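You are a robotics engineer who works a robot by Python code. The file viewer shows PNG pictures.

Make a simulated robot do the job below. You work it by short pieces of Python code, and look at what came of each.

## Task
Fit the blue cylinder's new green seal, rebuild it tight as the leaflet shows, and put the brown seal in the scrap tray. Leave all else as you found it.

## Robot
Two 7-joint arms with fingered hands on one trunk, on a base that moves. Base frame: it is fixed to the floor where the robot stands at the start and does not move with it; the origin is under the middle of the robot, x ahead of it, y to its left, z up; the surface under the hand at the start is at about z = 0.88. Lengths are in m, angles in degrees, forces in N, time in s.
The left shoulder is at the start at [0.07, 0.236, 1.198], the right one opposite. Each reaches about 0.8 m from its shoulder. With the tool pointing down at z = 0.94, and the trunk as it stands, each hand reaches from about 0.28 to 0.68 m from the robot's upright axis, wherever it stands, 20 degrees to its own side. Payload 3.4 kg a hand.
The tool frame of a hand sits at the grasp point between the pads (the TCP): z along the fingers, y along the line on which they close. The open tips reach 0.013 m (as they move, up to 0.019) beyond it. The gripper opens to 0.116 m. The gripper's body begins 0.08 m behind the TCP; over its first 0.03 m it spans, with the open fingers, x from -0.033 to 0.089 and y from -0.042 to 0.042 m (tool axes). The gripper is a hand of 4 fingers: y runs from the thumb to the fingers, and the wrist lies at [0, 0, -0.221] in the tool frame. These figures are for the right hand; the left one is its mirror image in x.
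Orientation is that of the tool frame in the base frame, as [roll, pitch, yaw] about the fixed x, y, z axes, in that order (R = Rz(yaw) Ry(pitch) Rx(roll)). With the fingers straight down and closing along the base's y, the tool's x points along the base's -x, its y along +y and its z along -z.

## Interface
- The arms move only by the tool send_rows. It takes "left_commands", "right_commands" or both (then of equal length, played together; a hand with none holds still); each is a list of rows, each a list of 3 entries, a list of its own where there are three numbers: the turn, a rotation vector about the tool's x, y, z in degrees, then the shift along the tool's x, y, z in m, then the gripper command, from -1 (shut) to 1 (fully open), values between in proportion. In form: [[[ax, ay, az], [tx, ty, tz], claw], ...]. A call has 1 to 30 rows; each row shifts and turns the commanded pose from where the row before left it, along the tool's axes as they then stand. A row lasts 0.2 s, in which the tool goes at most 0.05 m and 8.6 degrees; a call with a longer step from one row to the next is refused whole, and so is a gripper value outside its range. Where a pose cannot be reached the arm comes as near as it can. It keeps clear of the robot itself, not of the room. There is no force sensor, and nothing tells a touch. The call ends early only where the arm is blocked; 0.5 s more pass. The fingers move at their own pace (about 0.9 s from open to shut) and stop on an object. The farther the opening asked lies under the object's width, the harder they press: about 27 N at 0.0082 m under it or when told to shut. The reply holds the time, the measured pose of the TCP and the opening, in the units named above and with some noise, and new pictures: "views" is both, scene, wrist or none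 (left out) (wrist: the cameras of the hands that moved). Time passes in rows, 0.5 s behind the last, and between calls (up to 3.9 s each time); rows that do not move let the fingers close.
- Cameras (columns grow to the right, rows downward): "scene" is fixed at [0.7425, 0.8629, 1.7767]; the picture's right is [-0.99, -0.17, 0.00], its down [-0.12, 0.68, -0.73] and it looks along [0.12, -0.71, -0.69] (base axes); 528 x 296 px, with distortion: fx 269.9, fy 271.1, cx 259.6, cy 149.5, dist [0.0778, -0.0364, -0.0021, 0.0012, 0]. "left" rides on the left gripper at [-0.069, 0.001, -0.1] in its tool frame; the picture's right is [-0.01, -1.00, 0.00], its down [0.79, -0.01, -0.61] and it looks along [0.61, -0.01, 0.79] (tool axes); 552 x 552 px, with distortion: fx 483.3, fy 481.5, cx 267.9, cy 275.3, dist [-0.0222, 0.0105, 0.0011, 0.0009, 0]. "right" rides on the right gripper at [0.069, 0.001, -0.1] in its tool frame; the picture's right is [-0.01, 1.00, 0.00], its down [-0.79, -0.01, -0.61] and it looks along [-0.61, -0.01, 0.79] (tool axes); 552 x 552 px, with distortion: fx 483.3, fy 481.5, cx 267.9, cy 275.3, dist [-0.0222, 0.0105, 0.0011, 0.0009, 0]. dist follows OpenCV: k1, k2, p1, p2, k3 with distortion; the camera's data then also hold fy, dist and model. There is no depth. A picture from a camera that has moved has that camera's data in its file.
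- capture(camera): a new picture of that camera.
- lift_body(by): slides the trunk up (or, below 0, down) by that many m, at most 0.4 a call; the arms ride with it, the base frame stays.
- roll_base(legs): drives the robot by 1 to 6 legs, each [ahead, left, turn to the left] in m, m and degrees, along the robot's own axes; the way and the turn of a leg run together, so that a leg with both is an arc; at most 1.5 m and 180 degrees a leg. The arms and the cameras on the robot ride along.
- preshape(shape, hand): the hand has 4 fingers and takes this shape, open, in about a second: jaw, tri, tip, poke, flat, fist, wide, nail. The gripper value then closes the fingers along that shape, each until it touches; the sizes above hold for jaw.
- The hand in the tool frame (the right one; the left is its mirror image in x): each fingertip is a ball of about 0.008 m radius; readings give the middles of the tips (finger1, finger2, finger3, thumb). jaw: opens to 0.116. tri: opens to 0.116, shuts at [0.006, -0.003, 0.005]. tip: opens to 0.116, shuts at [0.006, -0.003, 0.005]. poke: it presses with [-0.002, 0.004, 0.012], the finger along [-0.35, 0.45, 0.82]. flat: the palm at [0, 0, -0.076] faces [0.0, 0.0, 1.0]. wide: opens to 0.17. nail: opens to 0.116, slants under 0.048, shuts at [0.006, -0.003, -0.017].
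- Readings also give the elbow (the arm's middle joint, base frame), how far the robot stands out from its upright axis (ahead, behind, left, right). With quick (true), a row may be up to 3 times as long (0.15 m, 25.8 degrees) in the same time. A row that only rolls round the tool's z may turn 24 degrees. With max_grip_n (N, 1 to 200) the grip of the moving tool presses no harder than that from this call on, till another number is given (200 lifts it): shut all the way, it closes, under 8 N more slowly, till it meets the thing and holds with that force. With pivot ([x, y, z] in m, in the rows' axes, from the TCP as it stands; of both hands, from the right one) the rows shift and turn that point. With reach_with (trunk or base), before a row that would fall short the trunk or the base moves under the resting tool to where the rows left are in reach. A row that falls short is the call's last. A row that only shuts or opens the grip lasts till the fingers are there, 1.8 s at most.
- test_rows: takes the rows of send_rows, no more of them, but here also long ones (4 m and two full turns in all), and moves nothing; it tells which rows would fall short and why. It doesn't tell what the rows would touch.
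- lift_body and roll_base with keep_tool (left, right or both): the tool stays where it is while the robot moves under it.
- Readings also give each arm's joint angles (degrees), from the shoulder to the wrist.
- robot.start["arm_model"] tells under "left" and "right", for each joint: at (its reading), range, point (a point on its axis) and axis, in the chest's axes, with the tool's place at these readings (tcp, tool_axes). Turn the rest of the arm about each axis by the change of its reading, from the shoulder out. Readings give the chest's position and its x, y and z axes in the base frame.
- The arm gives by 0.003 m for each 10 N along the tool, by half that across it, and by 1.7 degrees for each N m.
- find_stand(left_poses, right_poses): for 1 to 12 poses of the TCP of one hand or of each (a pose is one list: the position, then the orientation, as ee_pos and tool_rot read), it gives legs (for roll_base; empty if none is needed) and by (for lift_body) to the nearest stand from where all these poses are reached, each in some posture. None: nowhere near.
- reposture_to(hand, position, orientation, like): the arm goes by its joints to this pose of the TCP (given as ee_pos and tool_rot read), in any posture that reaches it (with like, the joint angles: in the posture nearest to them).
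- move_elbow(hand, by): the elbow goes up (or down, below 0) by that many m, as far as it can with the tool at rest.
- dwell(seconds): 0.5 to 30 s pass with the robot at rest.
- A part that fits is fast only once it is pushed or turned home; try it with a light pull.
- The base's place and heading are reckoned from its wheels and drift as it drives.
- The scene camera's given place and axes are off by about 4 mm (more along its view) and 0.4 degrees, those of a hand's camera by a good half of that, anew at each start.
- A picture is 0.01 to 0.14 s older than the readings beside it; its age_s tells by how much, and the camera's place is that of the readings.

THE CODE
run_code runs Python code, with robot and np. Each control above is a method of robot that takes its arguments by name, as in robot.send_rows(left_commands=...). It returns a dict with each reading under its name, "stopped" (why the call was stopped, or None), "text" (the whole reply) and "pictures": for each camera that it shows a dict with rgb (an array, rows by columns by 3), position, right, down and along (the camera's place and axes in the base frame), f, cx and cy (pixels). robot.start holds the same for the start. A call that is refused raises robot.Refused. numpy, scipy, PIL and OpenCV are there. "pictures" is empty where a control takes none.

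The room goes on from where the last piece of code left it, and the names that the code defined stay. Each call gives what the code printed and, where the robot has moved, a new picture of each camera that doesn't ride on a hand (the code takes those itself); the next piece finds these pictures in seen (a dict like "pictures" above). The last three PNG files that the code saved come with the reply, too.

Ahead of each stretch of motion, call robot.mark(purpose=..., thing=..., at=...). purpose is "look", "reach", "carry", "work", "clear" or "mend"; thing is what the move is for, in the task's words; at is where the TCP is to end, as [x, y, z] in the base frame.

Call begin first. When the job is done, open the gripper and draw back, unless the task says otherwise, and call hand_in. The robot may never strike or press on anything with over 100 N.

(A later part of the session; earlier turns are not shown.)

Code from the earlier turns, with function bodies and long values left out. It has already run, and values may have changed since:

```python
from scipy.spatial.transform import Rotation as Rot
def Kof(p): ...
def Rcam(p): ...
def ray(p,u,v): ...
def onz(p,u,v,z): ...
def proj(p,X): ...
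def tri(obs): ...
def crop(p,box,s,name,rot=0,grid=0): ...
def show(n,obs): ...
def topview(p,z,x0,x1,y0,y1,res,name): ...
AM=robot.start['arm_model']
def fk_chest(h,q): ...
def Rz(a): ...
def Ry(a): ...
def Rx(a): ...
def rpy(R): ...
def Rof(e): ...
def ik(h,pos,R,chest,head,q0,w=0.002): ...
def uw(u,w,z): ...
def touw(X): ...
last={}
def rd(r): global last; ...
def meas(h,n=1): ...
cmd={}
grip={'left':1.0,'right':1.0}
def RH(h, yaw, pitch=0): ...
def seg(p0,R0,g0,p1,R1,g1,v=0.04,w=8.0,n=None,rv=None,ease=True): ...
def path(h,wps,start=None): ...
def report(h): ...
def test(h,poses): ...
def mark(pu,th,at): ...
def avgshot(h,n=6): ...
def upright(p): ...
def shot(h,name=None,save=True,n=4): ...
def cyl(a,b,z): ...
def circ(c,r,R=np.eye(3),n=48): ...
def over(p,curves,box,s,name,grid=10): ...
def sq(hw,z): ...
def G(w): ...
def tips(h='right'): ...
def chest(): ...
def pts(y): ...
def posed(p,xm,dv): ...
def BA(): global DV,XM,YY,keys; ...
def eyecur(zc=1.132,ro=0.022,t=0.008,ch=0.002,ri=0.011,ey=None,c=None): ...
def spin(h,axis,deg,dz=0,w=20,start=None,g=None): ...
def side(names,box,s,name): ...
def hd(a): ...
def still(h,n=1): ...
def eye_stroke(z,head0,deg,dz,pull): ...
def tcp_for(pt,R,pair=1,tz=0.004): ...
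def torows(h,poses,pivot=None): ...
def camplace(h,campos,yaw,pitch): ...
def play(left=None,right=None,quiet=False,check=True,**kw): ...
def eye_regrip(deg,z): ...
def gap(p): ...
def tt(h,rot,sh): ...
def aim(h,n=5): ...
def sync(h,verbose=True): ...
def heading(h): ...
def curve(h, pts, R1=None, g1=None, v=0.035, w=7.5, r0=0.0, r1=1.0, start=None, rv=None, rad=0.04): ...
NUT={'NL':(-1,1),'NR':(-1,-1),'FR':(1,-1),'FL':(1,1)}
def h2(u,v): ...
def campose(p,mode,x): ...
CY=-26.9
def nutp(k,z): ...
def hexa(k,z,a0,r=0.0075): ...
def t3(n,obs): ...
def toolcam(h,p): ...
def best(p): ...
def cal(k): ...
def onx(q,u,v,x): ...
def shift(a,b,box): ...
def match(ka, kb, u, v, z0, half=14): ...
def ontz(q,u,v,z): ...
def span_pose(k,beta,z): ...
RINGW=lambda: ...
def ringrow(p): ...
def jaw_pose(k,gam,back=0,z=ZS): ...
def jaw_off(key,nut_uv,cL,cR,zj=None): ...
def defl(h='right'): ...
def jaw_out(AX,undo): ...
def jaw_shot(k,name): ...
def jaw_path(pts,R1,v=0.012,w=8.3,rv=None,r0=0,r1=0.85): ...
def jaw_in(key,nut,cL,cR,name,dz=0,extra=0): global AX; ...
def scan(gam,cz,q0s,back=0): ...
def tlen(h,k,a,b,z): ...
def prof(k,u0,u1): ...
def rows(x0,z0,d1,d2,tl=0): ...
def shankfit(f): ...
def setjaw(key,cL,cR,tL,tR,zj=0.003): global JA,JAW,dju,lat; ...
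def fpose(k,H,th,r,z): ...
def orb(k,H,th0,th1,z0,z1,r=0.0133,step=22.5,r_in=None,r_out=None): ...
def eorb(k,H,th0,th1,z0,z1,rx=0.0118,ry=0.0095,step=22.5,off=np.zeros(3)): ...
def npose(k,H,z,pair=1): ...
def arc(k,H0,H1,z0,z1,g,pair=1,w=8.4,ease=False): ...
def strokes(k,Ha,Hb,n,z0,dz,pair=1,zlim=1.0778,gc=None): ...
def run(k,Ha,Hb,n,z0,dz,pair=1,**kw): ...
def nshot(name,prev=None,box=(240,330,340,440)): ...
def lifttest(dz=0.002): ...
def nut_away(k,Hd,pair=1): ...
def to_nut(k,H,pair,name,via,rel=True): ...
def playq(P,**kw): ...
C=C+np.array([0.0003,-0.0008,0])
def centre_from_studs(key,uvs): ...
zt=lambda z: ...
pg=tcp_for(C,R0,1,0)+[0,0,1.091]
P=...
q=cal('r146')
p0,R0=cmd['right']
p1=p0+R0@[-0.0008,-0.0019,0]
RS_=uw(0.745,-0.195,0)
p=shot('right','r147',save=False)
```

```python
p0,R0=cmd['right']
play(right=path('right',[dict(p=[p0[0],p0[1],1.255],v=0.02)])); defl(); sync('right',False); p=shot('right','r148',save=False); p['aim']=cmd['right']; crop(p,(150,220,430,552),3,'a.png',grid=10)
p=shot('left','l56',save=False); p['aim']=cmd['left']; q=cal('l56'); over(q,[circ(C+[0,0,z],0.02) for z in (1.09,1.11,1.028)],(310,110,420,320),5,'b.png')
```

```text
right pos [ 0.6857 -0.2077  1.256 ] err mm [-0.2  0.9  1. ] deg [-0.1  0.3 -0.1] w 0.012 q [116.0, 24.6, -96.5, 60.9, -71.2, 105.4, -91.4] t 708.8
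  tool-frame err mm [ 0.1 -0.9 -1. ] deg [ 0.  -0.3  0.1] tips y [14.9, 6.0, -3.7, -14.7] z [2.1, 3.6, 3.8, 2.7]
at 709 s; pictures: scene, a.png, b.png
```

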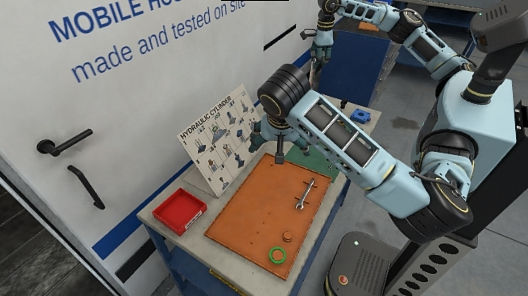

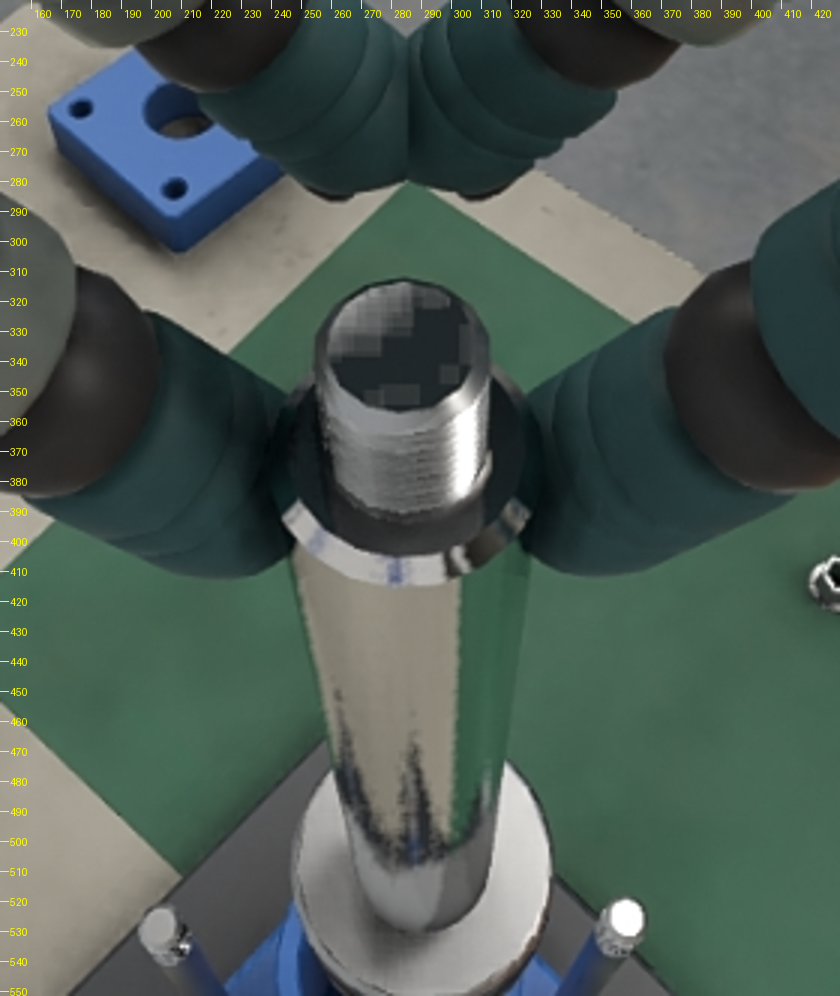

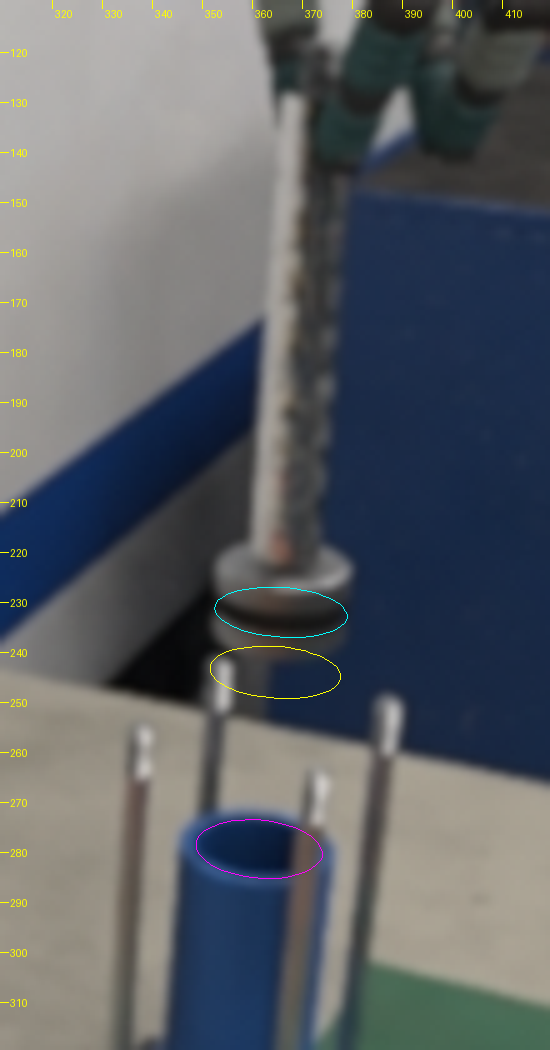

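```python
p0,R0=cmd['right']; pr=tcp_for(RS_,R0,1,0)
P=curve('right',[[0.645,-0.335,1.25],pr+[0,0,1.11],pr+[0,0,1.04]],v=0.028,rad=0.05)
P+=[(pr+[0,0,1.035],R0,-1.0),(pr+[0,0,1.0305],R0,-1.0)]
play(right=P); defl(); sync('right'); p=shot('right','rod_set',save=False); p['aim']=cmd['right']; side(['r148','rod_set'],(150,220,430,552),3,'a.png')
```

```text
right pos [ 0.6016 -0.461   1.0341] err mm [-1.2  0.5  3.6] deg [-0.  0.  0.] w 0.0114 q [94.9, 51.2, -104.2, 56.7, -81.6, 83.0, -124.3] t 712.7
  tool-frame err mm [-1.  -0.8 -3.6] deg [ 0. -0. -0.] tips y [14.9, 6.0, -3.7, -14.7] z [2.1, 3.6, 3.8, 2.7]
sync right drift [-0.3  0.1  0.1] [-0.    0.01 -0.01] meas-aim [-1.   0.4  3.5]
at 713 s; pictures: scene, a.png
```

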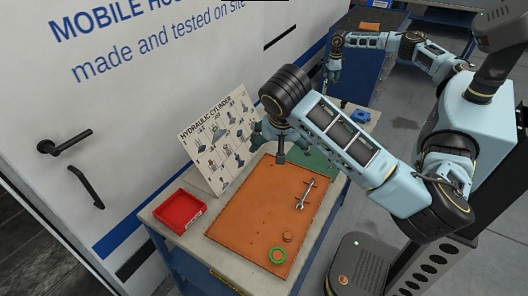

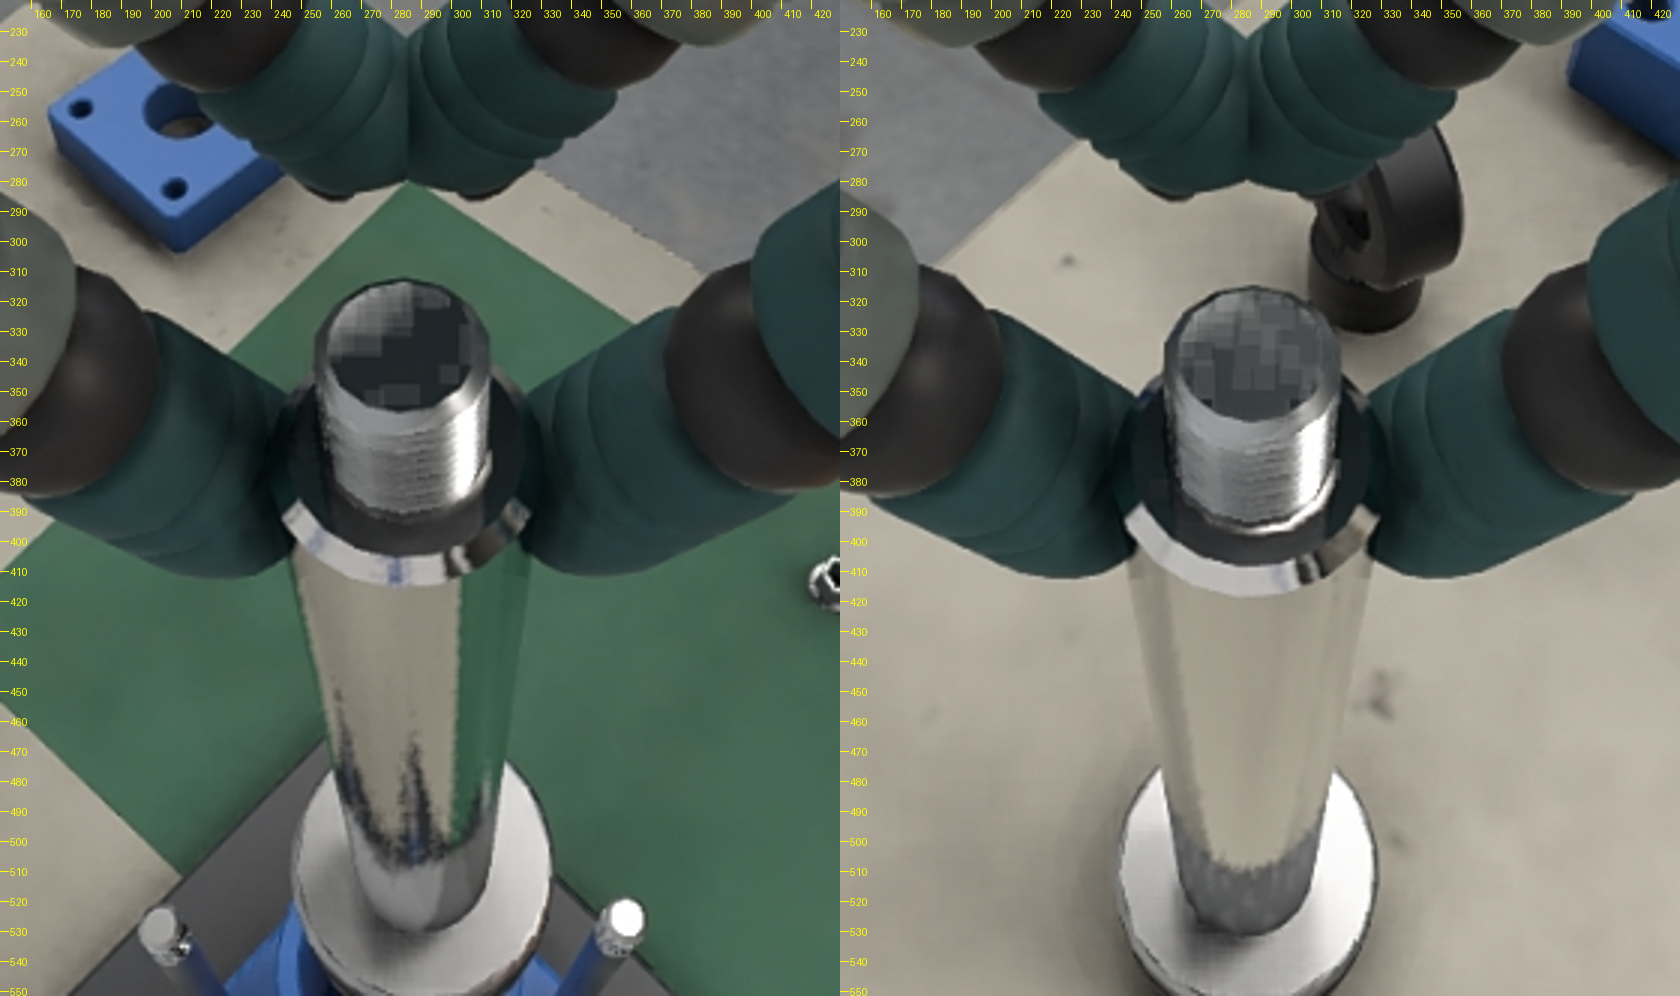

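```python
p0,R0=cmd['right']; p0=np.array([p0[0],p0[1],1.034]); ROD_SET=(p0.copy(),R0.copy())
pg=C+[0,0,1.017]; mark('reach','blue barrel',pg)
P=[(p0,R0,G(0.016)),(p0,R0,G(0.025)),(p0,R0,G(0.04))]
P+=curve('right',[p0+[0,0,0.075],[0.66,-0.31,1.115],C+[0,0,1.115],C+[0,0,1.06]],R0,G(0.052),v=0.035,r0=0.2,r1=0.75,start=P[-1],rad=0.025)
P+=path('right',[dict(p=pg,n=3)],start=P[-1])
play(right=P); sync('right',False); p=shot('right','r149',save=False); p['aim']=cmd['right']
q=cal('r149'); over(q,[circ(C+[0,0,1.028],0.025),circ(C+[0,0,1.028],0.02)]+[circ(nutp(k,1.073),0.003) for k in NUT],(0,0,552,552),2,'a.png')
```

```text
right pos [ 0.7046 -0.2043  1.0191] err mm [ 0.  -0.4  2.1] deg [0.1 0.1 0. ] w 0.0511 q [94.9, 27.1, -104.7, 69.7, -81.5, 79.9, -87.6] t 717.8
at 718 s; pictures: scene, a.png
```

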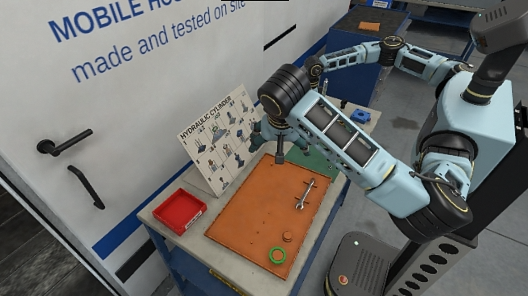

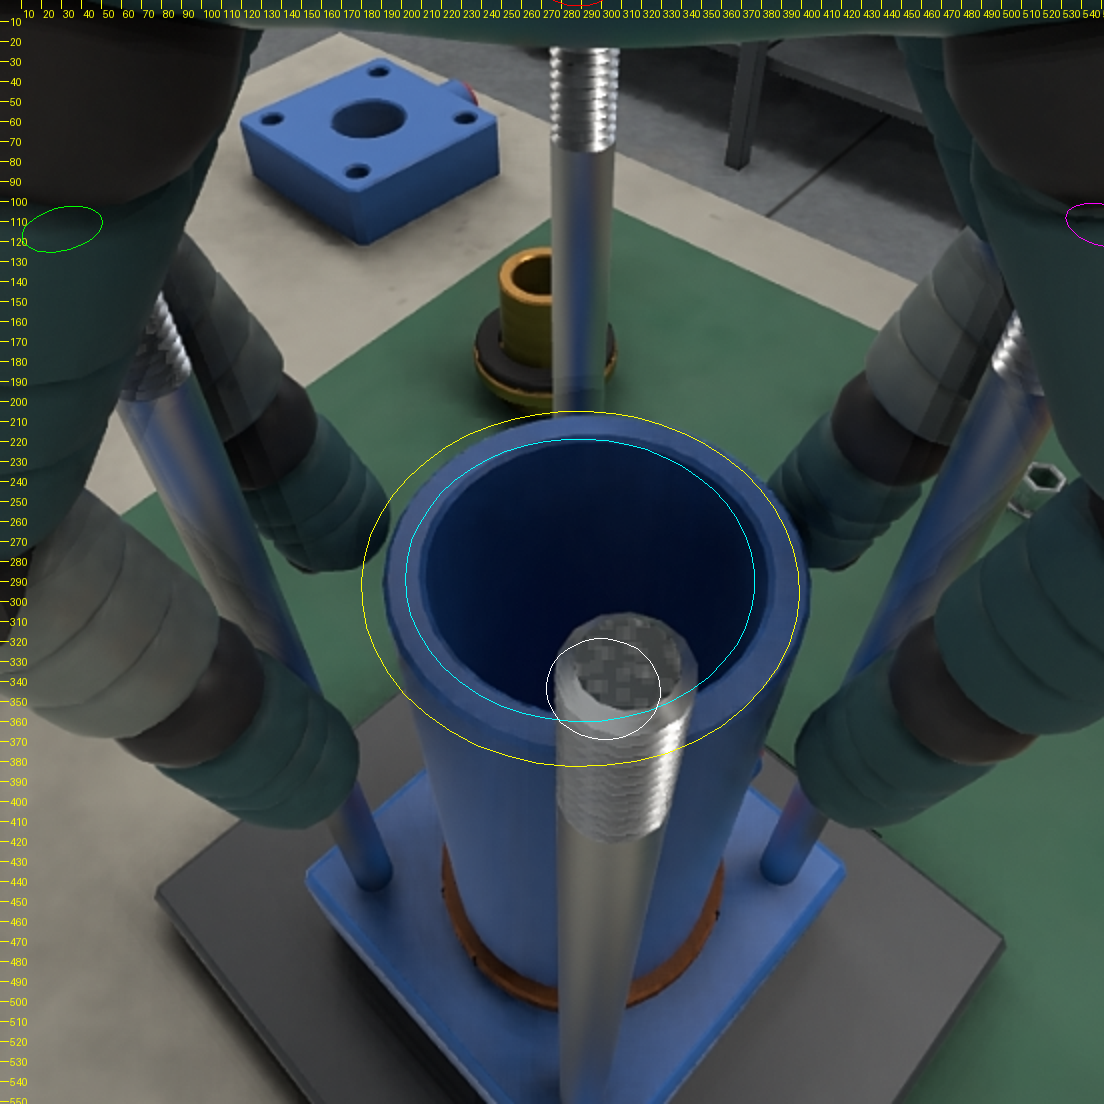

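```python
p0,R0=cmd['right']; p1=p0+R0@[-0.0006,-0.0019,0]; p1[2]=1.017; BARREL_GRASP=(p1.copy(),R0.copy()); print(p1)
play(right=[(p1,R0,G(0.044)),(p1,R0,-1.0),(p1,R0,-1.0)],max_grip_n=200); defl(); sync('right',False); p=shot('right','barrel_held',save=False); p['aim']=cmd['right']
BS=uw(0.69,-0.085,0); mark('carry','blue barrel',BS+[0,0,0.97])
play(right=[(p1+[0,0,d],R0,-1.0) for d in (0.002,0.006,0.012,0.022,0.035)]); defl(); sync('right',False); p=shot('right','r150',save=False); p['aim']=cmd['right']; side(['barrel_held','r150'],(150,190,430,552),3,'a.png')
p=shot('left','l57',save=False); p['aim']=cmd['left']; q=cal('l57'); over(q,[circ(C+[0,0,z],0.024) for z in (0.96,)],(300,230,410,380),7,'b.png')
```

```text
[ 0.70332684 -0.2025589   1.017     ]
right pos [ 0.7024 -0.2033  1.0156] err mm [-0.9 -0.7 -1.4] deg [-0.   0.1  0. ] w 0.0332 q [94.8, 27.3, -104.8, 70.3, -81.7, 79.6, -87.1] t 719.4
  tool-frame err mm [-1.1  0.4  1.4] deg [-0.  -0.1 -0. ] tips y [23.0, 22.2, -21.8, -22.9] z [4.4, 4.1, 4.5, 4.2]
right pos [ 0.7021 -0.2043  1.0516] err mm [-1.2 -1.7 -0.4] deg [0.1 0.1 0. ] w 0.0329 q [97.9, 28.0, -103.1, 71.3, -80.3, 83.3, -87.0] t 720.8
  tool-frame err mm [-1.7  1.3  0.4] deg [ 0.1 -0.1 -0. ] tips y [21.9, 21.1, -21.8, -22.9] z [4.1, 4.3, 4.5, 4.2]
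at 721 s; pictures: scene, a.png, b.png
```

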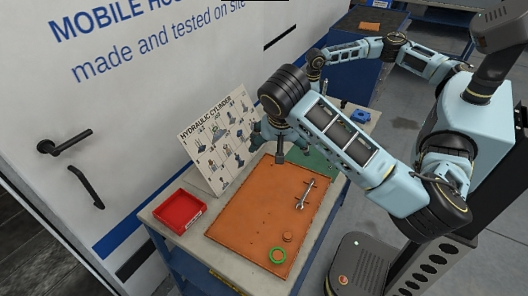

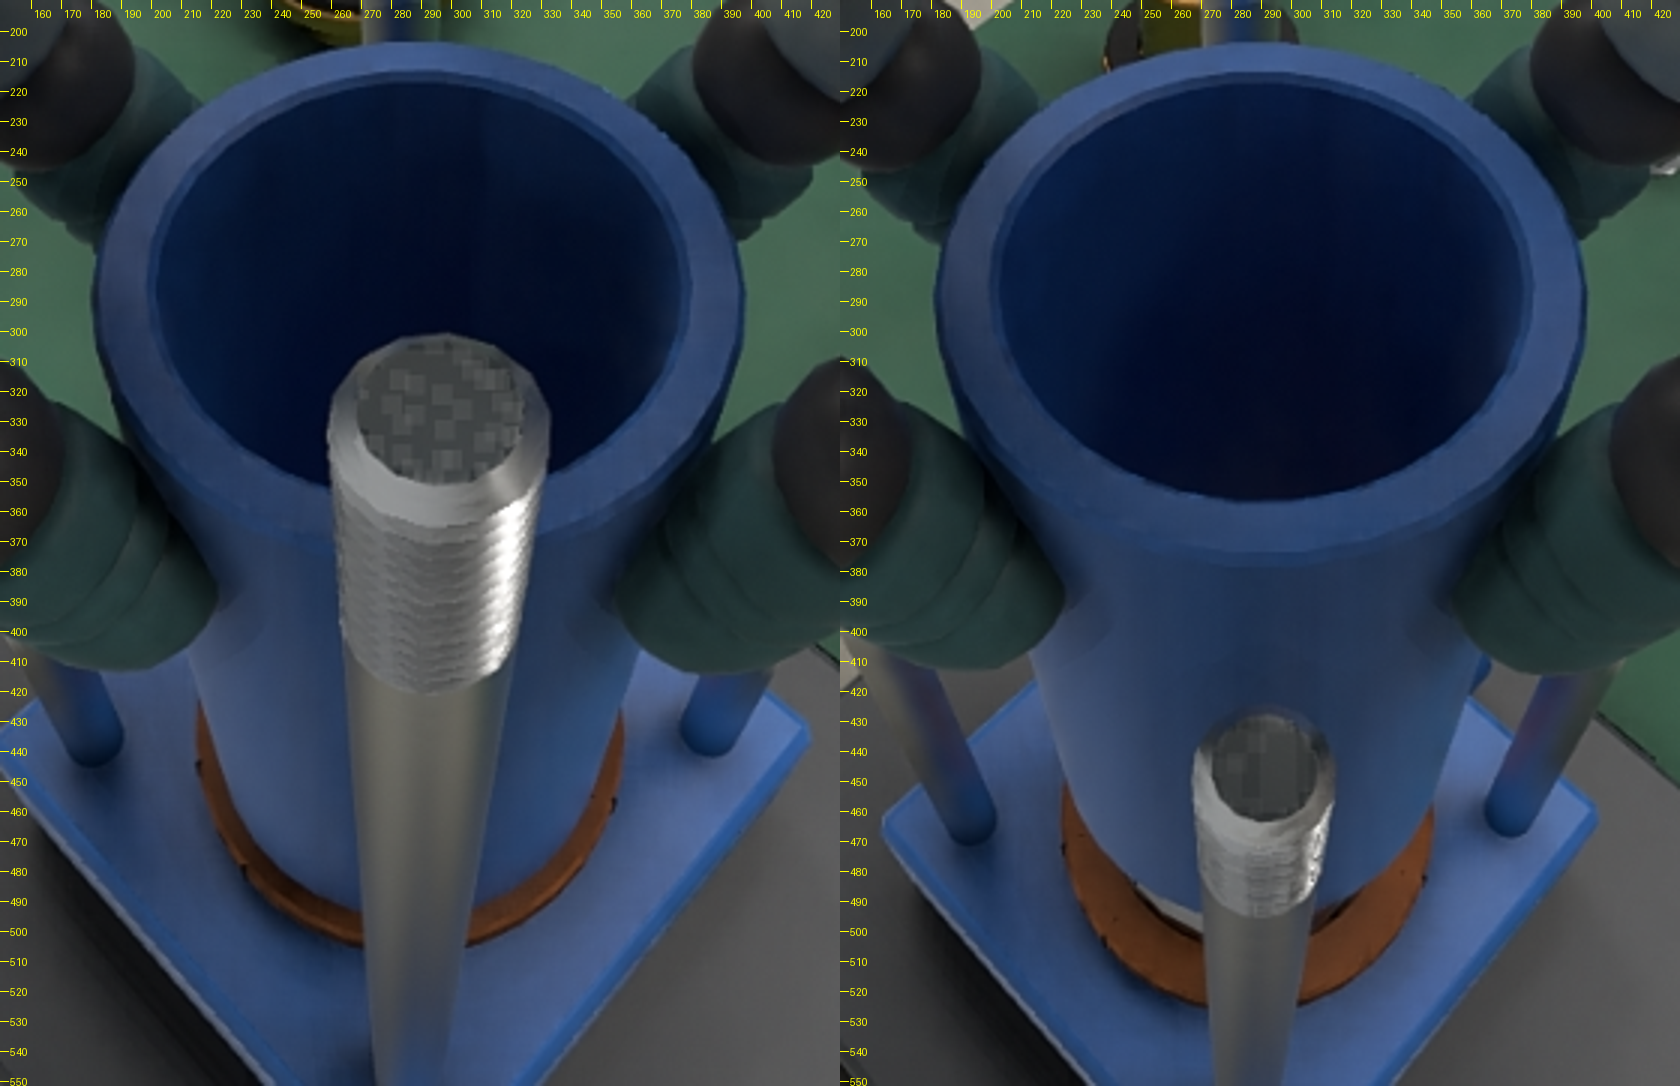

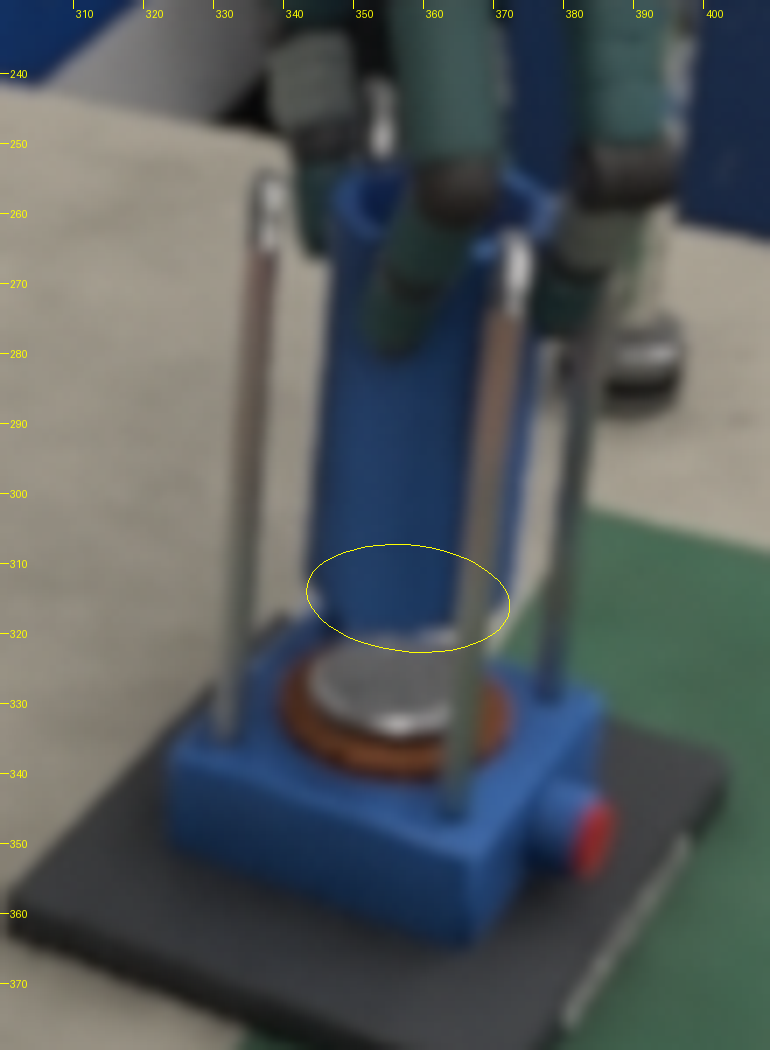

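```python
p0,R0=cmd['right']
P=path('right',[dict(p=[p0[0],p0[1],1.16],v=0.03,ease=False)])
P+=curve('right',[[p0[0],p0[1],1.195],BS+[0.02,0.03,1.17],BS+[0,0,1.06],BS+[0,0,0.976]],v=0.032,start=P[-1],rad=0.035)
print([p.round(3).tolist() for p,_,_ in P[:12]])
P+=[(BS+[0,0,0.971],R0,-1.0),(BS+[0,0,0.9665],R0,-1.0)]
play(right=P); defl(); sync('right'); p=shot('right','barrel_set',save=False); p['aim']=cmd['right']; side(['r150','barrel_set'],(150,190,430,552),3,'a.png')
```

```text
[[0.703, -0.203, 1.079], [0.703, -0.203, 1.106], [0.703, -0.203, 1.133], [0.703, -0.203, 1.16], [0.703, -0.203, 1.169], [0.699, -0.208, 1.188], [0.681, -0.233, 1.187], [0.663, -0.258, 1.181], [0.645, -0.282, 1.175], [0.63, -0.303, 1.157], [0.623, -0.314, 1.129], [0.617, -0.322, 1.1]]
right pos [ 0.6098 -0.3335  0.9663] err mm [-0.5 -0.5 -0.2] deg [-0.   0.1  0. ] w 0.0322 q [91.7, 52.0, -107.8, 82.6, -86.9, 73.7, -98.9] t 725.2
  tool-frame err mm [-0.6  0.3  0.2] deg [-0.  -0.1 -0. ] tips y [21.9, 21.1, -21.8, -22.6] z [4.1, 4.3, 4.5, 2.5]
sync right drift [-0.1 -0.2 -0.4] [ 0.    0.   -0.01] meas-aim [-0.3 -0.2  0.2]
at 725 s; pictures: scene, a.png
```

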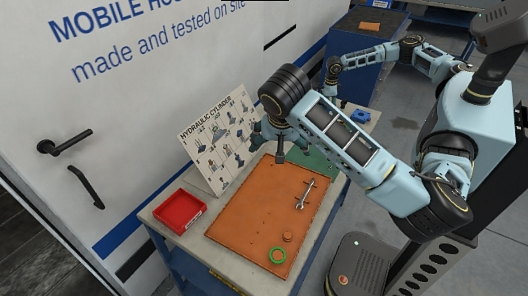

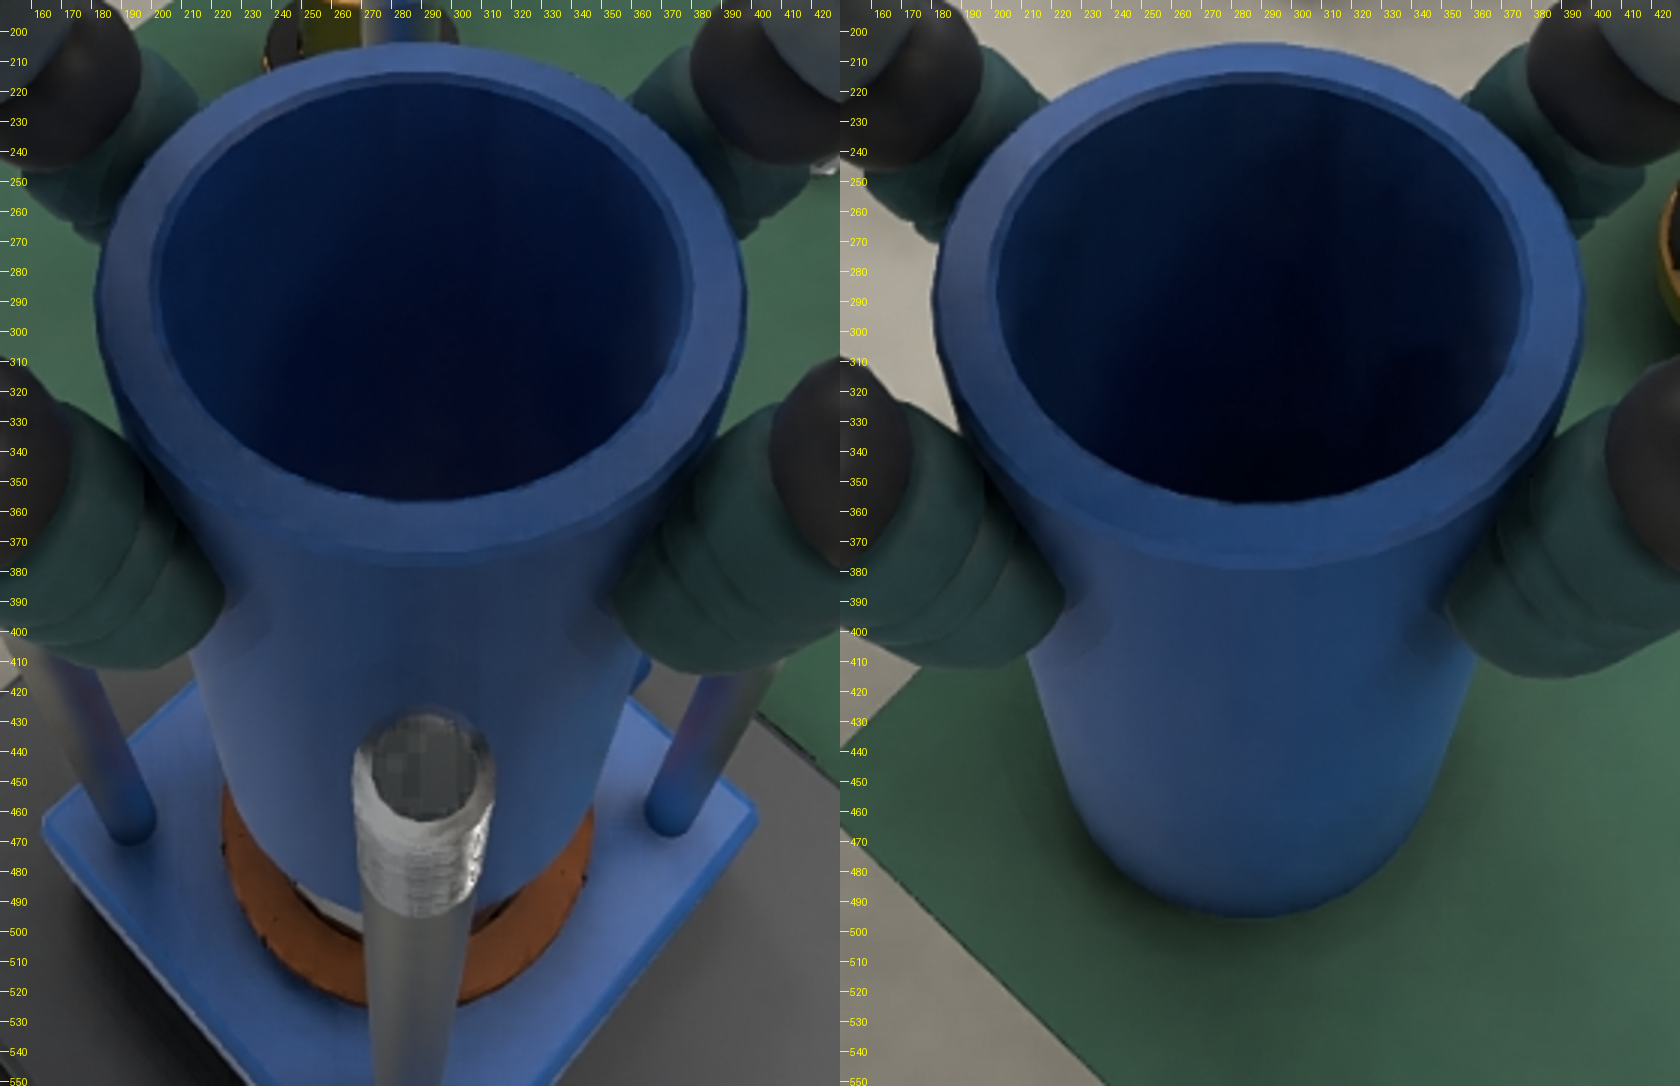

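```python
BARREL_SET=(cmd['right'][0].copy(),cmd['right'][1].copy())
def RF(A,pitch): return RH('left',A+180,-pitch)
def lpose(pt,A,pitch,flip=True):
    R=RF(A,pitch) if flip else RH('left',A,pitch); return np.array(pt)-R@[0.019 if flip else -0.019,0,0.005],R
print(AM['left']['range'], last['left_joint angles'])
GR=np.array([0.751,0.443,0.895])
tasks=[('seal',C+[0,0,0.930],CY-90,80),('up',C+[0,0,1.095],CY-90,80),('tray',[1.115,0.335,0.895],0,57),('green-21',GR,-21,68),('green-60',GR,-60,68),('green10',GR,15,68)]
rng=np.random.default_rng(0)
def bestik(h,p,R,cz,n=8,q0=None):
    lo,hi=np.array(AM[h]['range']).T; out=[]
    for i in range(n):
        qq=np.array(q0 if (i==0 and q0 is not None) else lo+(hi-lo)*(0.15+0.7*rng.random(7)),float)
        q,e,ea=ik(h,p,R,np.array([0.2305,0.148,cz]),-20.9,qq)
        if e<0.001 and ea<0.5: out.append(q.round(0).astype(int).tolist())
    return out
for flip in (True,False):
  for cz in (1.05,1.15):
    for nm,pt,A,pi in tasks:
        p,R=lpose(pt,A,pi,flip); o=bestik('left',p,R,cz,6,[-12,80,38,80,-49,60,-120 if flip else 36]); print(flip,cz,nm,o[:3])
```

```text
[[-66.0, 170.0], [-23.0, 147.0], [-147.0, 147.0], [2.0, 144.0], [-164.0, 164.0], [-115.0, 115.0], [-172.0, 172.0]] [-12.5, 111.9, 38.2, 78.6, -49.4, 103.5, 36.5]
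True 1.05 seal [[102, -6, -144, 43, 53, 63, 159], [62, -8, -31, 43, -81, 72, -163], [67, -2, -47, 43, -63, 66, -165]]
True 1.05 up [[89, -2, -57, 39, -48, 67, -153], [94, 1, -70, 39, -33, 64, -157], [91, 0, -63, 39, -41, 65, -155]]
True 1.05 tray [[65, 28, -16, 43, 16, -50, 103], [81, 42, -72, 43, 50, -41, 123], [73, 3, 50, 43, 148, 47, -109]]
True 1.05 green-21 [[-30, 19, 60, 139, -110, 63, -109], [3, 1, 64, 139, 55, -94, 55], [16, 145, -68, 139, -77, -38, -84]]
True 1.05 green-60 [[-31, 42, 60, 107, -66, 80, -147], [-15, 35, 60, 107, -78, 93, -143], [-21, 38, 60, 107, 107, -87, 35]]
True 1.05 green10 []
True 1.15 seal [[74, -6, -98, 22, -4, 64, 166], [66, -8, -56, 22, 130, -68, -6], [64, -10, -44, 22, 117, -70, -5]]
True 1.15 up [[87, 5, -82, 46, -21, 57, -169], [75, 0, -53, 46, 124, -64, 21], [102, 2, -118, 46, -158, -57, -6]]
True 1.15 tray [[64, 8, 43, 33, 157, 35, -104], [79, 36, -96, 33, -120, 25, -47], [65, 33, -47, 33, 33, -33, 117]]
True 1.15 green-21 [[-42, 15, 48, 131, -108, 42, -124], [-53, 25, 47, 131, 75, -30, 63], [-17, -4, 57, 131, 63, -69, 43]]
True 1.15 green-60 [[-28, 34, 51, 100, -72, 79, -161], [0, 17, 62, 100, 81, -106, 21], [133, 133, -131, 100, -53, 63, -170]]
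True 1.15 green10 []
False 1.05 seal [[75, 3, -70, 43, -37, 59, 8], [73, 2, -63, 43, -45, 61, 10], [73, 2, -63, 43, -45, 61, 10]]
False 1.05 up [[90, -1, -59, 39, -45, 66, 26], [96, 1, -77, 39, -25, 63, 21]]
False 1.05 tray [[69, 35, -36, 43, 29, -48, -69], [95, -2, 108, 43, 104, 30, 52], [73, 38, -51, 43, 38, -45, -64]]
False 1.05 green-21 [[-30, 19, 60, 139, -110, 63, 71], [67, 137, -91, 139, -35, -2, 34], [71, 137, -93, 139, 29, -2, -31]]
False 1.05 green-60 [[-35, 44, 61, 107, -64, 77, 31], [9, 132, -63, 107, -137, -62, 135], [48, 123, -78, 107, 10, 51, -21]]
False 1.05 green10 []
False 1.15 seal [[67, -7, -65, 22, -41, 67, -7], [74, -19, 136, 4, -56, -76, 164], [74, -20, 119, 4, 140, 77, -16]]
False 1.15 up [[80, 3, -66, 46, -40, 60, 17], [97, 4, -106, 46, 8, 56, 0], [79, 3, -63, 46, 136, -61, -162]]
False 1.15 tray [[75, 36, -83, 33, -127, 27, 129], [66, 33, -51, 33, -145, 32, 118], [91, 8, 139, 33, 84, 13, 46]]
False 1.15 green-21 [[-40, 13, 49, 131, -108, 45, 55], [44, 121, -96, 131, 105, 30, -111], [95, 133, -126, 131, -9, -3, -15]]
False 1.15 green-60 [[-31, 36, 50, 100, -70, 76, 18], [26, 112, -77, 100, 29, 52, -47], [-61, 54, 51, 100, -39, 56, 2]]
False 1.15 green10 []
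at 725 s; pictures: none, as the robot has not moved
```

```python
mark('reach','brown seal',lpose(C+[0,0,0.93],CY-90,80)[0])
r=rd(robot.lift_body(by=-0.21,keep_tool='right')); print(r['stopped'],r['chest position'])
rd(robot.preshape(shape='tri',hand='left')); grip['left']=1.0; sync('left'); sync('right'); report('left'); report('right')
def LR(A,pitch,roll): return RH('left',A,pitch)@Rz(roll)
print(np.abs(LR(-116.9,80,180)-RF(-116.9,80)).max())
def lpath(pts,a0,a1,v=0.035,w=8.2,r0=0,r1=1,g1=None,start=None,rad=0.05):
    # a=(A,pitch,roll) interpolated along a rounded path of the TCP
    p0,R0,g0=start if start else (*cmd['left'],grip['left']); a0=np.array(a0,float); a1=np.array(a1,float)
    Rs=[LR(*(a0+(a1-a0)*f)) for f in np.linspace(0,1,41)]; ang=40*max(np.degrees(Rot.from_matrix(Rs[i].T@Rs[i+1]).magnitude()) for i in range(40))
    Q=curve('left',pts,R0,1.0,v=v,w=w,r0=r0,r1=r1,start=(p0,R0,0.0),rv=np.array([0,0,np.radians(ang)]),rad=rad)
    g1=g0 if g1 is None else g1
    return [(p,LR(*(a0+(a1-a0)*f)),g0+(g1-g0)*f) for p,R,f in Q]
AS=CY-90; pS,RS=lpose(C+[0,0,0.930],AS,80)
for roll in (180,-180):
    P=lpath([[0.79,0.10,1.07],pS-0.12*hd(AS)+[0,0,0.045],pS-0.075*hd(AS)+[0,0,0.022]],(-85,25,0),(AS,80,roll),r1=0.9,g1=G(0.08))
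    print(roll,len(P)); test('left',P)
    q=np.array(last['left_joint angles'],float); ch=np.array(last['chest position'])
    for p,R,g in P[::3]+P[-1:]:
        q,e,ea=ik('left',p,R,ch,-20.9,q); print('  ',p.round(3),q.round(0),round(e*1000,1),round(ea,1))
```

```text
None [0.2299, 0.1473, 1.0667]
sync left drift [   0.    0. -210.] [0. 0. 0.] meas-aim [-0.2 -0.7  0.7]
sync right drift [-0.1 -0.8 -0.8] [0.   0.   0.01] meas-aim [ 1.2 -0.9  0.7]
left pos [0.7752 0.3813 1.1207] err mm [-0.2 -0.7  0.7] deg [ 0.1  0.  -0.1] w 0.1157 q [-12.1, 112.1, 37.4, 78.6, -49.1, 103.2, 36.2] t 730.1
right pos [ 0.6112 -0.335   0.966 ] err mm [ 1.2 -0.9  0.7] deg [0.1 0.1 0. ] w 0.0322 q [112.5, 51.1, -101.0, 79.7, -77.4, 98.9, -100.6] t 730.1
2.220446049250313e-16
180 32
left hand would fall short: row 25, 26, 27, 28, 29, 30 (row 25: joint 1, 2 at its end (1 is at the shoulder); short by 0.018 m and 7.0 degrees; another posture of the arm reaches the last pose; with reach_with the robot looks for a place from which the rows are in reach)
left fingertips at the last pose, as now bent (base frame): [[0.802, -0.158, 0.998], [0.805, -0.152, 0.96], [0.687, -0.093, 0.96], [0.685, -0.098, 0.998]]
   [0.776 0.377 1.119] [-13. 112.  38.  79. -48. 102.  34.] 0.0 0.0
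   [0.778 0.328 1.11 ] [-19. 112.  42.  83. -44.  95.  17.] 0.0 0.0
   [0.781 0.274 1.101] [-27. 114.  46.  85. -38.  87.  -4.] 0.0 0.0
   [0.784 0.22  1.091] [-36. 116.  52.  86. -33.  79. -27.] 0.0 0.0
   [0.787 0.166 1.082] [-46. 120.  58.  85. -28.  73. -51.] 0.0 0.0
   [0.788 0.113 1.071] [-56. 125.  65.  82. -23.  68. -75.] 0.0 0.0
   [0.784 0.061 1.055] [ -64.  131.   68.   79.  -16.   63. -102.] 0.0 0.0
   [0.776 0.01  1.035] [ -64.  141.   58.   75.    2.   60. -137.] 0.0 0.0
   [ 0.768 -0.04   1.016] [ -64.  145.   52.   79.   17.   52. -169.] 16.2 4.3
   [ 0.759 -0.09   0.996] [ -64.  145.   60.   86.    3.   40. -170.] 46.8 17.7
   [ 0.741 -0.131  0.974] [ -64.  145.   60.   94.    1.   30. -170.] 70.0 19.6
   [ 0.739 -0.136  0.972] [ -64.  145.   60.   94.    1.   29. -170.] 72.9 19.8
-180 28
left hand would fall short: row 22, 23, 24, 25, 26, 27, 28 (row 22: joint 1, 2 at its end (1 is at the shoulder); short by 0.022 m and 8.0 degrees; another posture of the arm reaches the last pose; with reach_with the robot looks for a place from which the rows are in reach)
left fingertips at the last pose, as now bent (base frame): [[0.794, -0.173, 0.989], [0.797, -0.167, 0.952], [0.679, -0.107, 0.952], [0.677, -0.112, 0.989]]
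   [0.776 0.376 1.119] [-13. 113.  37.  79. -48. 102.  38.] 0.0 0.0
   [0.779 0.32  1.109] [-14. 116.  32.  83. -38.  91.  57.] 0.0 0.0
   [0.782 0.258 1.098] [-16. 123.  26.  86. -24.  80.  73.] 0.0 0.0
   [0.785 0.195 1.087] [-22. 132.  22.  86.  -8.  71.  86.] 0.0 0.0
   [0.788 0.133 1.076] [-30. 139.  23.  83.   7.  67.  98.] 0.0 0.0
   [0.785 0.073 1.059] [-41. 143.  30.  80.  16.  64. 114.] 0.0 0.0
   [0.777 0.014 1.037] [-56. 145.  44.  76.  16.  61. 134.] 0.0 0.0
   [ 0.768 -0.044  1.014] [-64. 145.  52.  80.  18.  52. 152.] 18.3 4.9
   [ 0.755 -0.101  0.99 ] [-64. 145.  51.  89.  27.  40. 161.] 53.7 12.1
   [ 0.739 -0.136  0.972] [-64. 145.  53.  95.  29.  32. 158.] 75.1 14.4
   [ 0.739 -0.136  0.972] [-64. 145.  53.  95.  29.  32. 158.] 75.1 14.4
at 730 s; pictures: scene
```

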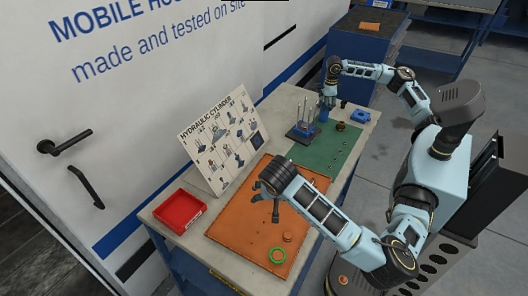

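```python
ch=np.array(last['chest position']); q0=np.array(last['left_joint angles'],float)
def fkw(h,q):
    p,R,pts=fk_chest(h,q); Rc=Rz(-20.9); return ch+Rc@p,Rc@R,ch+pts@Rc.T
pI=pS-0.11*hd(AS)+[0,0,0.07]; print(pI)
for qg in ([60,5,-45,55,-60,75,-160],[80,15,-80,55,-30,75,-165],[70,10,-60,55,135,-70,15]):
    qT,e,ea=ik('left',pI,RS,ch,-20.9,np.array(qg,float)); print('target',qT.round(0),e,ea)
    for f in np.linspace(0,1,9):
        p,R,pts=fkw('left',q0+(qT-q0)*f); print('  tcp',p.round(3),'z',R[:,2].round(2),'elbow',pts[3].round(3),'wrist',pts[5].round(3))
```

```text
[ 0.75507749 -0.10433036  1.01957959]
target [  68.   12.  -41.   54.  -61.   76. -159.] 3.027474634431651e-09 5.71188475223224e-07
  tcp [0.773 0.385 1.123] z [ 0.04 -0.42 -0.91] elbow [0.509 0.559 1.178] wrist [0.764 0.478 1.323]
  tcp [0.793 0.434 1.089] z [ 0.11 -0.61 -0.79] elbow [0.498 0.585 1.124] wrist [0.769 0.568 1.263]
  tcp [0.814 0.449 1.039] z [ 0.15 -0.76 -0.64] elbow [0.5   0.591 1.065] wrist [0.781 0.616 1.181]
  tcp [0.839 0.421 0.988] z [ 0.14 -0.87 -0.48] elbow [0.516 0.575 1.009] wrist [0.807 0.613 1.093]
  tcp [0.861 0.353 0.949] z [ 0.09 -0.94 -0.33] elbow [0.543 0.539 0.966] wrist [0.842 0.561 1.022]
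  tcp [0.873 0.252 0.935] z [-0.02 -0.98 -0.21] elbow [0.575 0.488 0.94 ] wrist [0.877 0.468 0.98 ]
  tcp [0.864 0.131 0.947] z [-0.15 -0.98 -0.13] elbow [0.605 0.424 0.936] wrist [0.898 0.348 0.976]
  tcp [0.825 0.008 0.98 ] z [-0.31 -0.94 -0.12] elbow [0.627 0.356 0.952] wrist [0.893 0.217 1.006]
  tcp [ 0.755 -0.104  1.02 ] z [-0.45 -0.88 -0.17] elbow [0.633 0.287 0.985] wrist [0.854 0.09  1.058]
target [  80.   20.  -71.   54.  -31.   66. -168.] 2.894102422099693e-08 4.788034639764074e-06
  tcp [0.773 0.385 1.123] z [ 0.04 -0.42 -0.91] elbow [0.509 0.559 1.178] wrist [0.764 0.478 1.323]
  tcp [0.791 0.426 1.089] z [ 0.09 -0.64 -0.77] elbow [0.497 0.585 1.128] wrist [0.772 0.567 1.259]
  tcp [0.812 0.432 1.043] z [ 0.11 -0.8  -0.58] elbow [0.5   0.591 1.072] wrist [0.788 0.61  1.172]
  tcp [0.837 0.397 0.998] z [ 0.09 -0.92 -0.39] elbow [0.519 0.576 1.021] wrist [0.816 0.6   1.085]
  tcp [0.858 0.323 0.969] z [ 0.03 -0.98 -0.22] elbow [0.548 0.543 0.983] wrist [0.851 0.539 1.017]
  tcp [0.867 0.221 0.961] z [-0.07 -0.99 -0.1 ] elbow [0.584 0.495 0.964] wrist [0.883 0.441 0.983]
  tcp [0.853 0.106 0.975] z [-0.21 -0.98 -0.04] elbow [0.616 0.437 0.968] wrist [0.898 0.322 0.984]
  tcp [ 0.813 -0.007  0.999] z [-0.34 -0.94 -0.07] elbow [0.64  0.374 0.991] wrist [0.889 0.201 1.013]
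  tcp [ 0.755 -0.104  1.02 ] z [-0.45 -0.88 -0.17] elbow [0.647 0.313 1.03 ] wrist [0.854 0.09  1.058]
target [ 74.  17. -57.  54. 134. -70.  17.] 3.67951563860741e-08 6.315572007454413e-06
  tcp [0.773 0.385 1.123] z [ 0.04 -0.42 -0.91] elbow [0.509 0.559 1.178] wrist [0.764 0.478 1.323]
  tcp [0.815 0.368 1.176] z [ 0.2  -0.9  -0.39] elbow [0.497 0.585 1.126] wrist [0.77  0.567 1.261]
  tcp [0.876 0.419 1.237] z [ 0.41 -0.87  0.27] elbow [0.5   0.591 1.07 ] wrist [0.785 0.612 1.177]
  tcp [0.955 0.504 1.224] z [ 0.65 -0.46  0.6 ] elbow [0.517 0.576 1.017] wrist [0.812 0.606 1.091]
  tcp [1.042 0.521 1.122] z [ 0.88 -0.13  0.45] elbow [0.546 0.542 0.976] wrist [0.847 0.551 1.021]
  tcp [1.096 0.407 0.998] z [ 0.97 -0.22  0.07] elbow [0.579 0.493 0.954] wrist [0.88  0.456 0.983]
  tcp [1.066 0.199 0.934] z [ 0.76 -0.62 -0.21] elbow [0.611 0.433 0.953] wrist [0.899 0.336 0.981]
  tcp [0.938 0.001 0.953] z [ 0.21 -0.94 -0.26] elbow [0.634 0.368 0.972] wrist [0.891 0.209 1.011]
  tcp [ 0.755 -0.104  1.02 ] z [-0.45 -0.88 -0.17] elbow [0.642 0.304 1.007] wrist [0.854 0.09  1.058]
at 730 s; pictures: none, as the robot has not moved
```

```python
def wtcp(W,a): R=LR(*a); return np.array(W)+R@[0,0,0.221]
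def wpath(Ws,As,g1=None,start=None,w=8.3,v=0.04):
    # wrist via-points with orientation triples, smooth in time
    from scipy.interpolate import PchipInterpolator
    Ws=np.array(Ws,float); As=np.array(As,float); g0=grip['left']; g1=g0 if g1 is None else g1
    t=np.linspace(0,1,len(Ws)); fw=PchipInterpolator(t,Ws); fa=PchipInterpolator(t,As); T=np.linspace(0,1,400)
    Ps=[wtcp(fw(x),fa(x)) for x in T]; Rs=[LR(*fa(x)) for x in T]
    c=np.r_[0,np.cumsum([max(np.linalg.norm(Ps[i+1]-Ps[i])/v,np.degrees(Rot.from_matrix(Rs[i].T@Rs[i+1]).magnitude())/w) for i in range(399)])]
    n=int(np.ceil(c[-1])); wt=np.array([.4]+[1]*(n-1)+[.7,.3]) if n>2 else np.ones(n); ss=np.cumsum(wt)/wt.sum()
    return [(wtcp(fw(x),fa(x)),LR(*fa(x)),g0+(g1-g0)*x) for x in np.interp(ss*c[-1],c,T)]
def wrist(p,R): return p-R@[0,0,0.221]
W0=wrist(*cmd['left']); pA=pS-0.075*hd(AS)+[0,0,0.022]; print(W0,wrist(pA,RS))
for W1 in ([0.74,0.50,1.10],[0.72,0.50,1.08],[0.76,0.52,1.08]):
    P=wpath([W0,W1,[0.81,0.28,1.04],wrist(pA,RS)],[(-85,25,0),(-88,75,60),(-100,80,130),(AS,80,180)],G(0.08)); print(len(P))
    Q=P[::2]+[P[-1]]; test('left',Q)
q=q0.copy()
for p,R,g in P[::3]+P[-1:]:
    q,e,ea=ik('left',p,R,ch,-20.9,q); print('  ',p.round(3),q.round(0),round(e*1000,1),round(ea,1))
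```

```text
[0.76744154 0.47489788 1.32030358] [0.8377113  0.05854979 1.00995584]
28
every row is in reach
left fingertips at the last pose, as now bent (base frame): [[0.794, -0.173, 0.989], [0.797, -0.167, 0.952], [0.679, -0.107, 0.952], [0.677, -0.112, 0.99]]
28
every row is in reach
left fingertips at the last pose, as now bent (base frame): [[0.795, -0.173, 0.989], [0.798, -0.167, 0.952], [0.68, -0.107, 0.952], [0.677, -0.112, 0.99]]
28
every row is in reach
left fingertips at the last pose, as now bent (base frame): [[0.795, -0.173, 0.989], [0.798, -0.167, 0.952], [0.68, -0.107, 0.952], [0.677, -0.112, 0.99]]
   [0.776 0.378 1.112] [-13. 110.  37.  80. -49. 101.  35.] 0.0 0.0
   [0.775 0.346 1.069] [-13.  93.  38.  91. -48.  89.  20.] 0.0 0.0
   [0.774 0.322 1.043] [-12.  80.  35.  96. -44.  81.  -1.] 0.0 0.0
   [0.769 0.308 1.026] [ -7.  69.  29.  98. -43.  78. -26.] 0.0 0.0
   [0.767 0.279 1.016] [  2.  62.  21. 100. -47.  78. -48.] 0.0 0.0
   [0.771 0.196 1.011] [ 19.  53.   3. 101. -56.  74. -66.] 0.0 0.0
   [0.773 0.097 1.005] [ 34.  40. -12.  96. -66.  72. -86.] 0.0 0.0
   [0.767 0.01  0.993] [  43.   27.  -21.   86.  -73.   73. -110.] 0.0 0.0
   [ 0.753 -0.076  0.98 ] [  52.   13.  -27.   70.  -76.   75. -139.] 0.0 0.0
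   [ 0.739 -0.136  0.972] [  60.    2.  -29.   51.  -77.   78. -161.] 0.0 0.0
   [ 0.739 -0.136  0.972] [  60.    2.  -29.   51.  -77.   78. -161.] 0.0 0.0
at 730 s; pictures: scene
```

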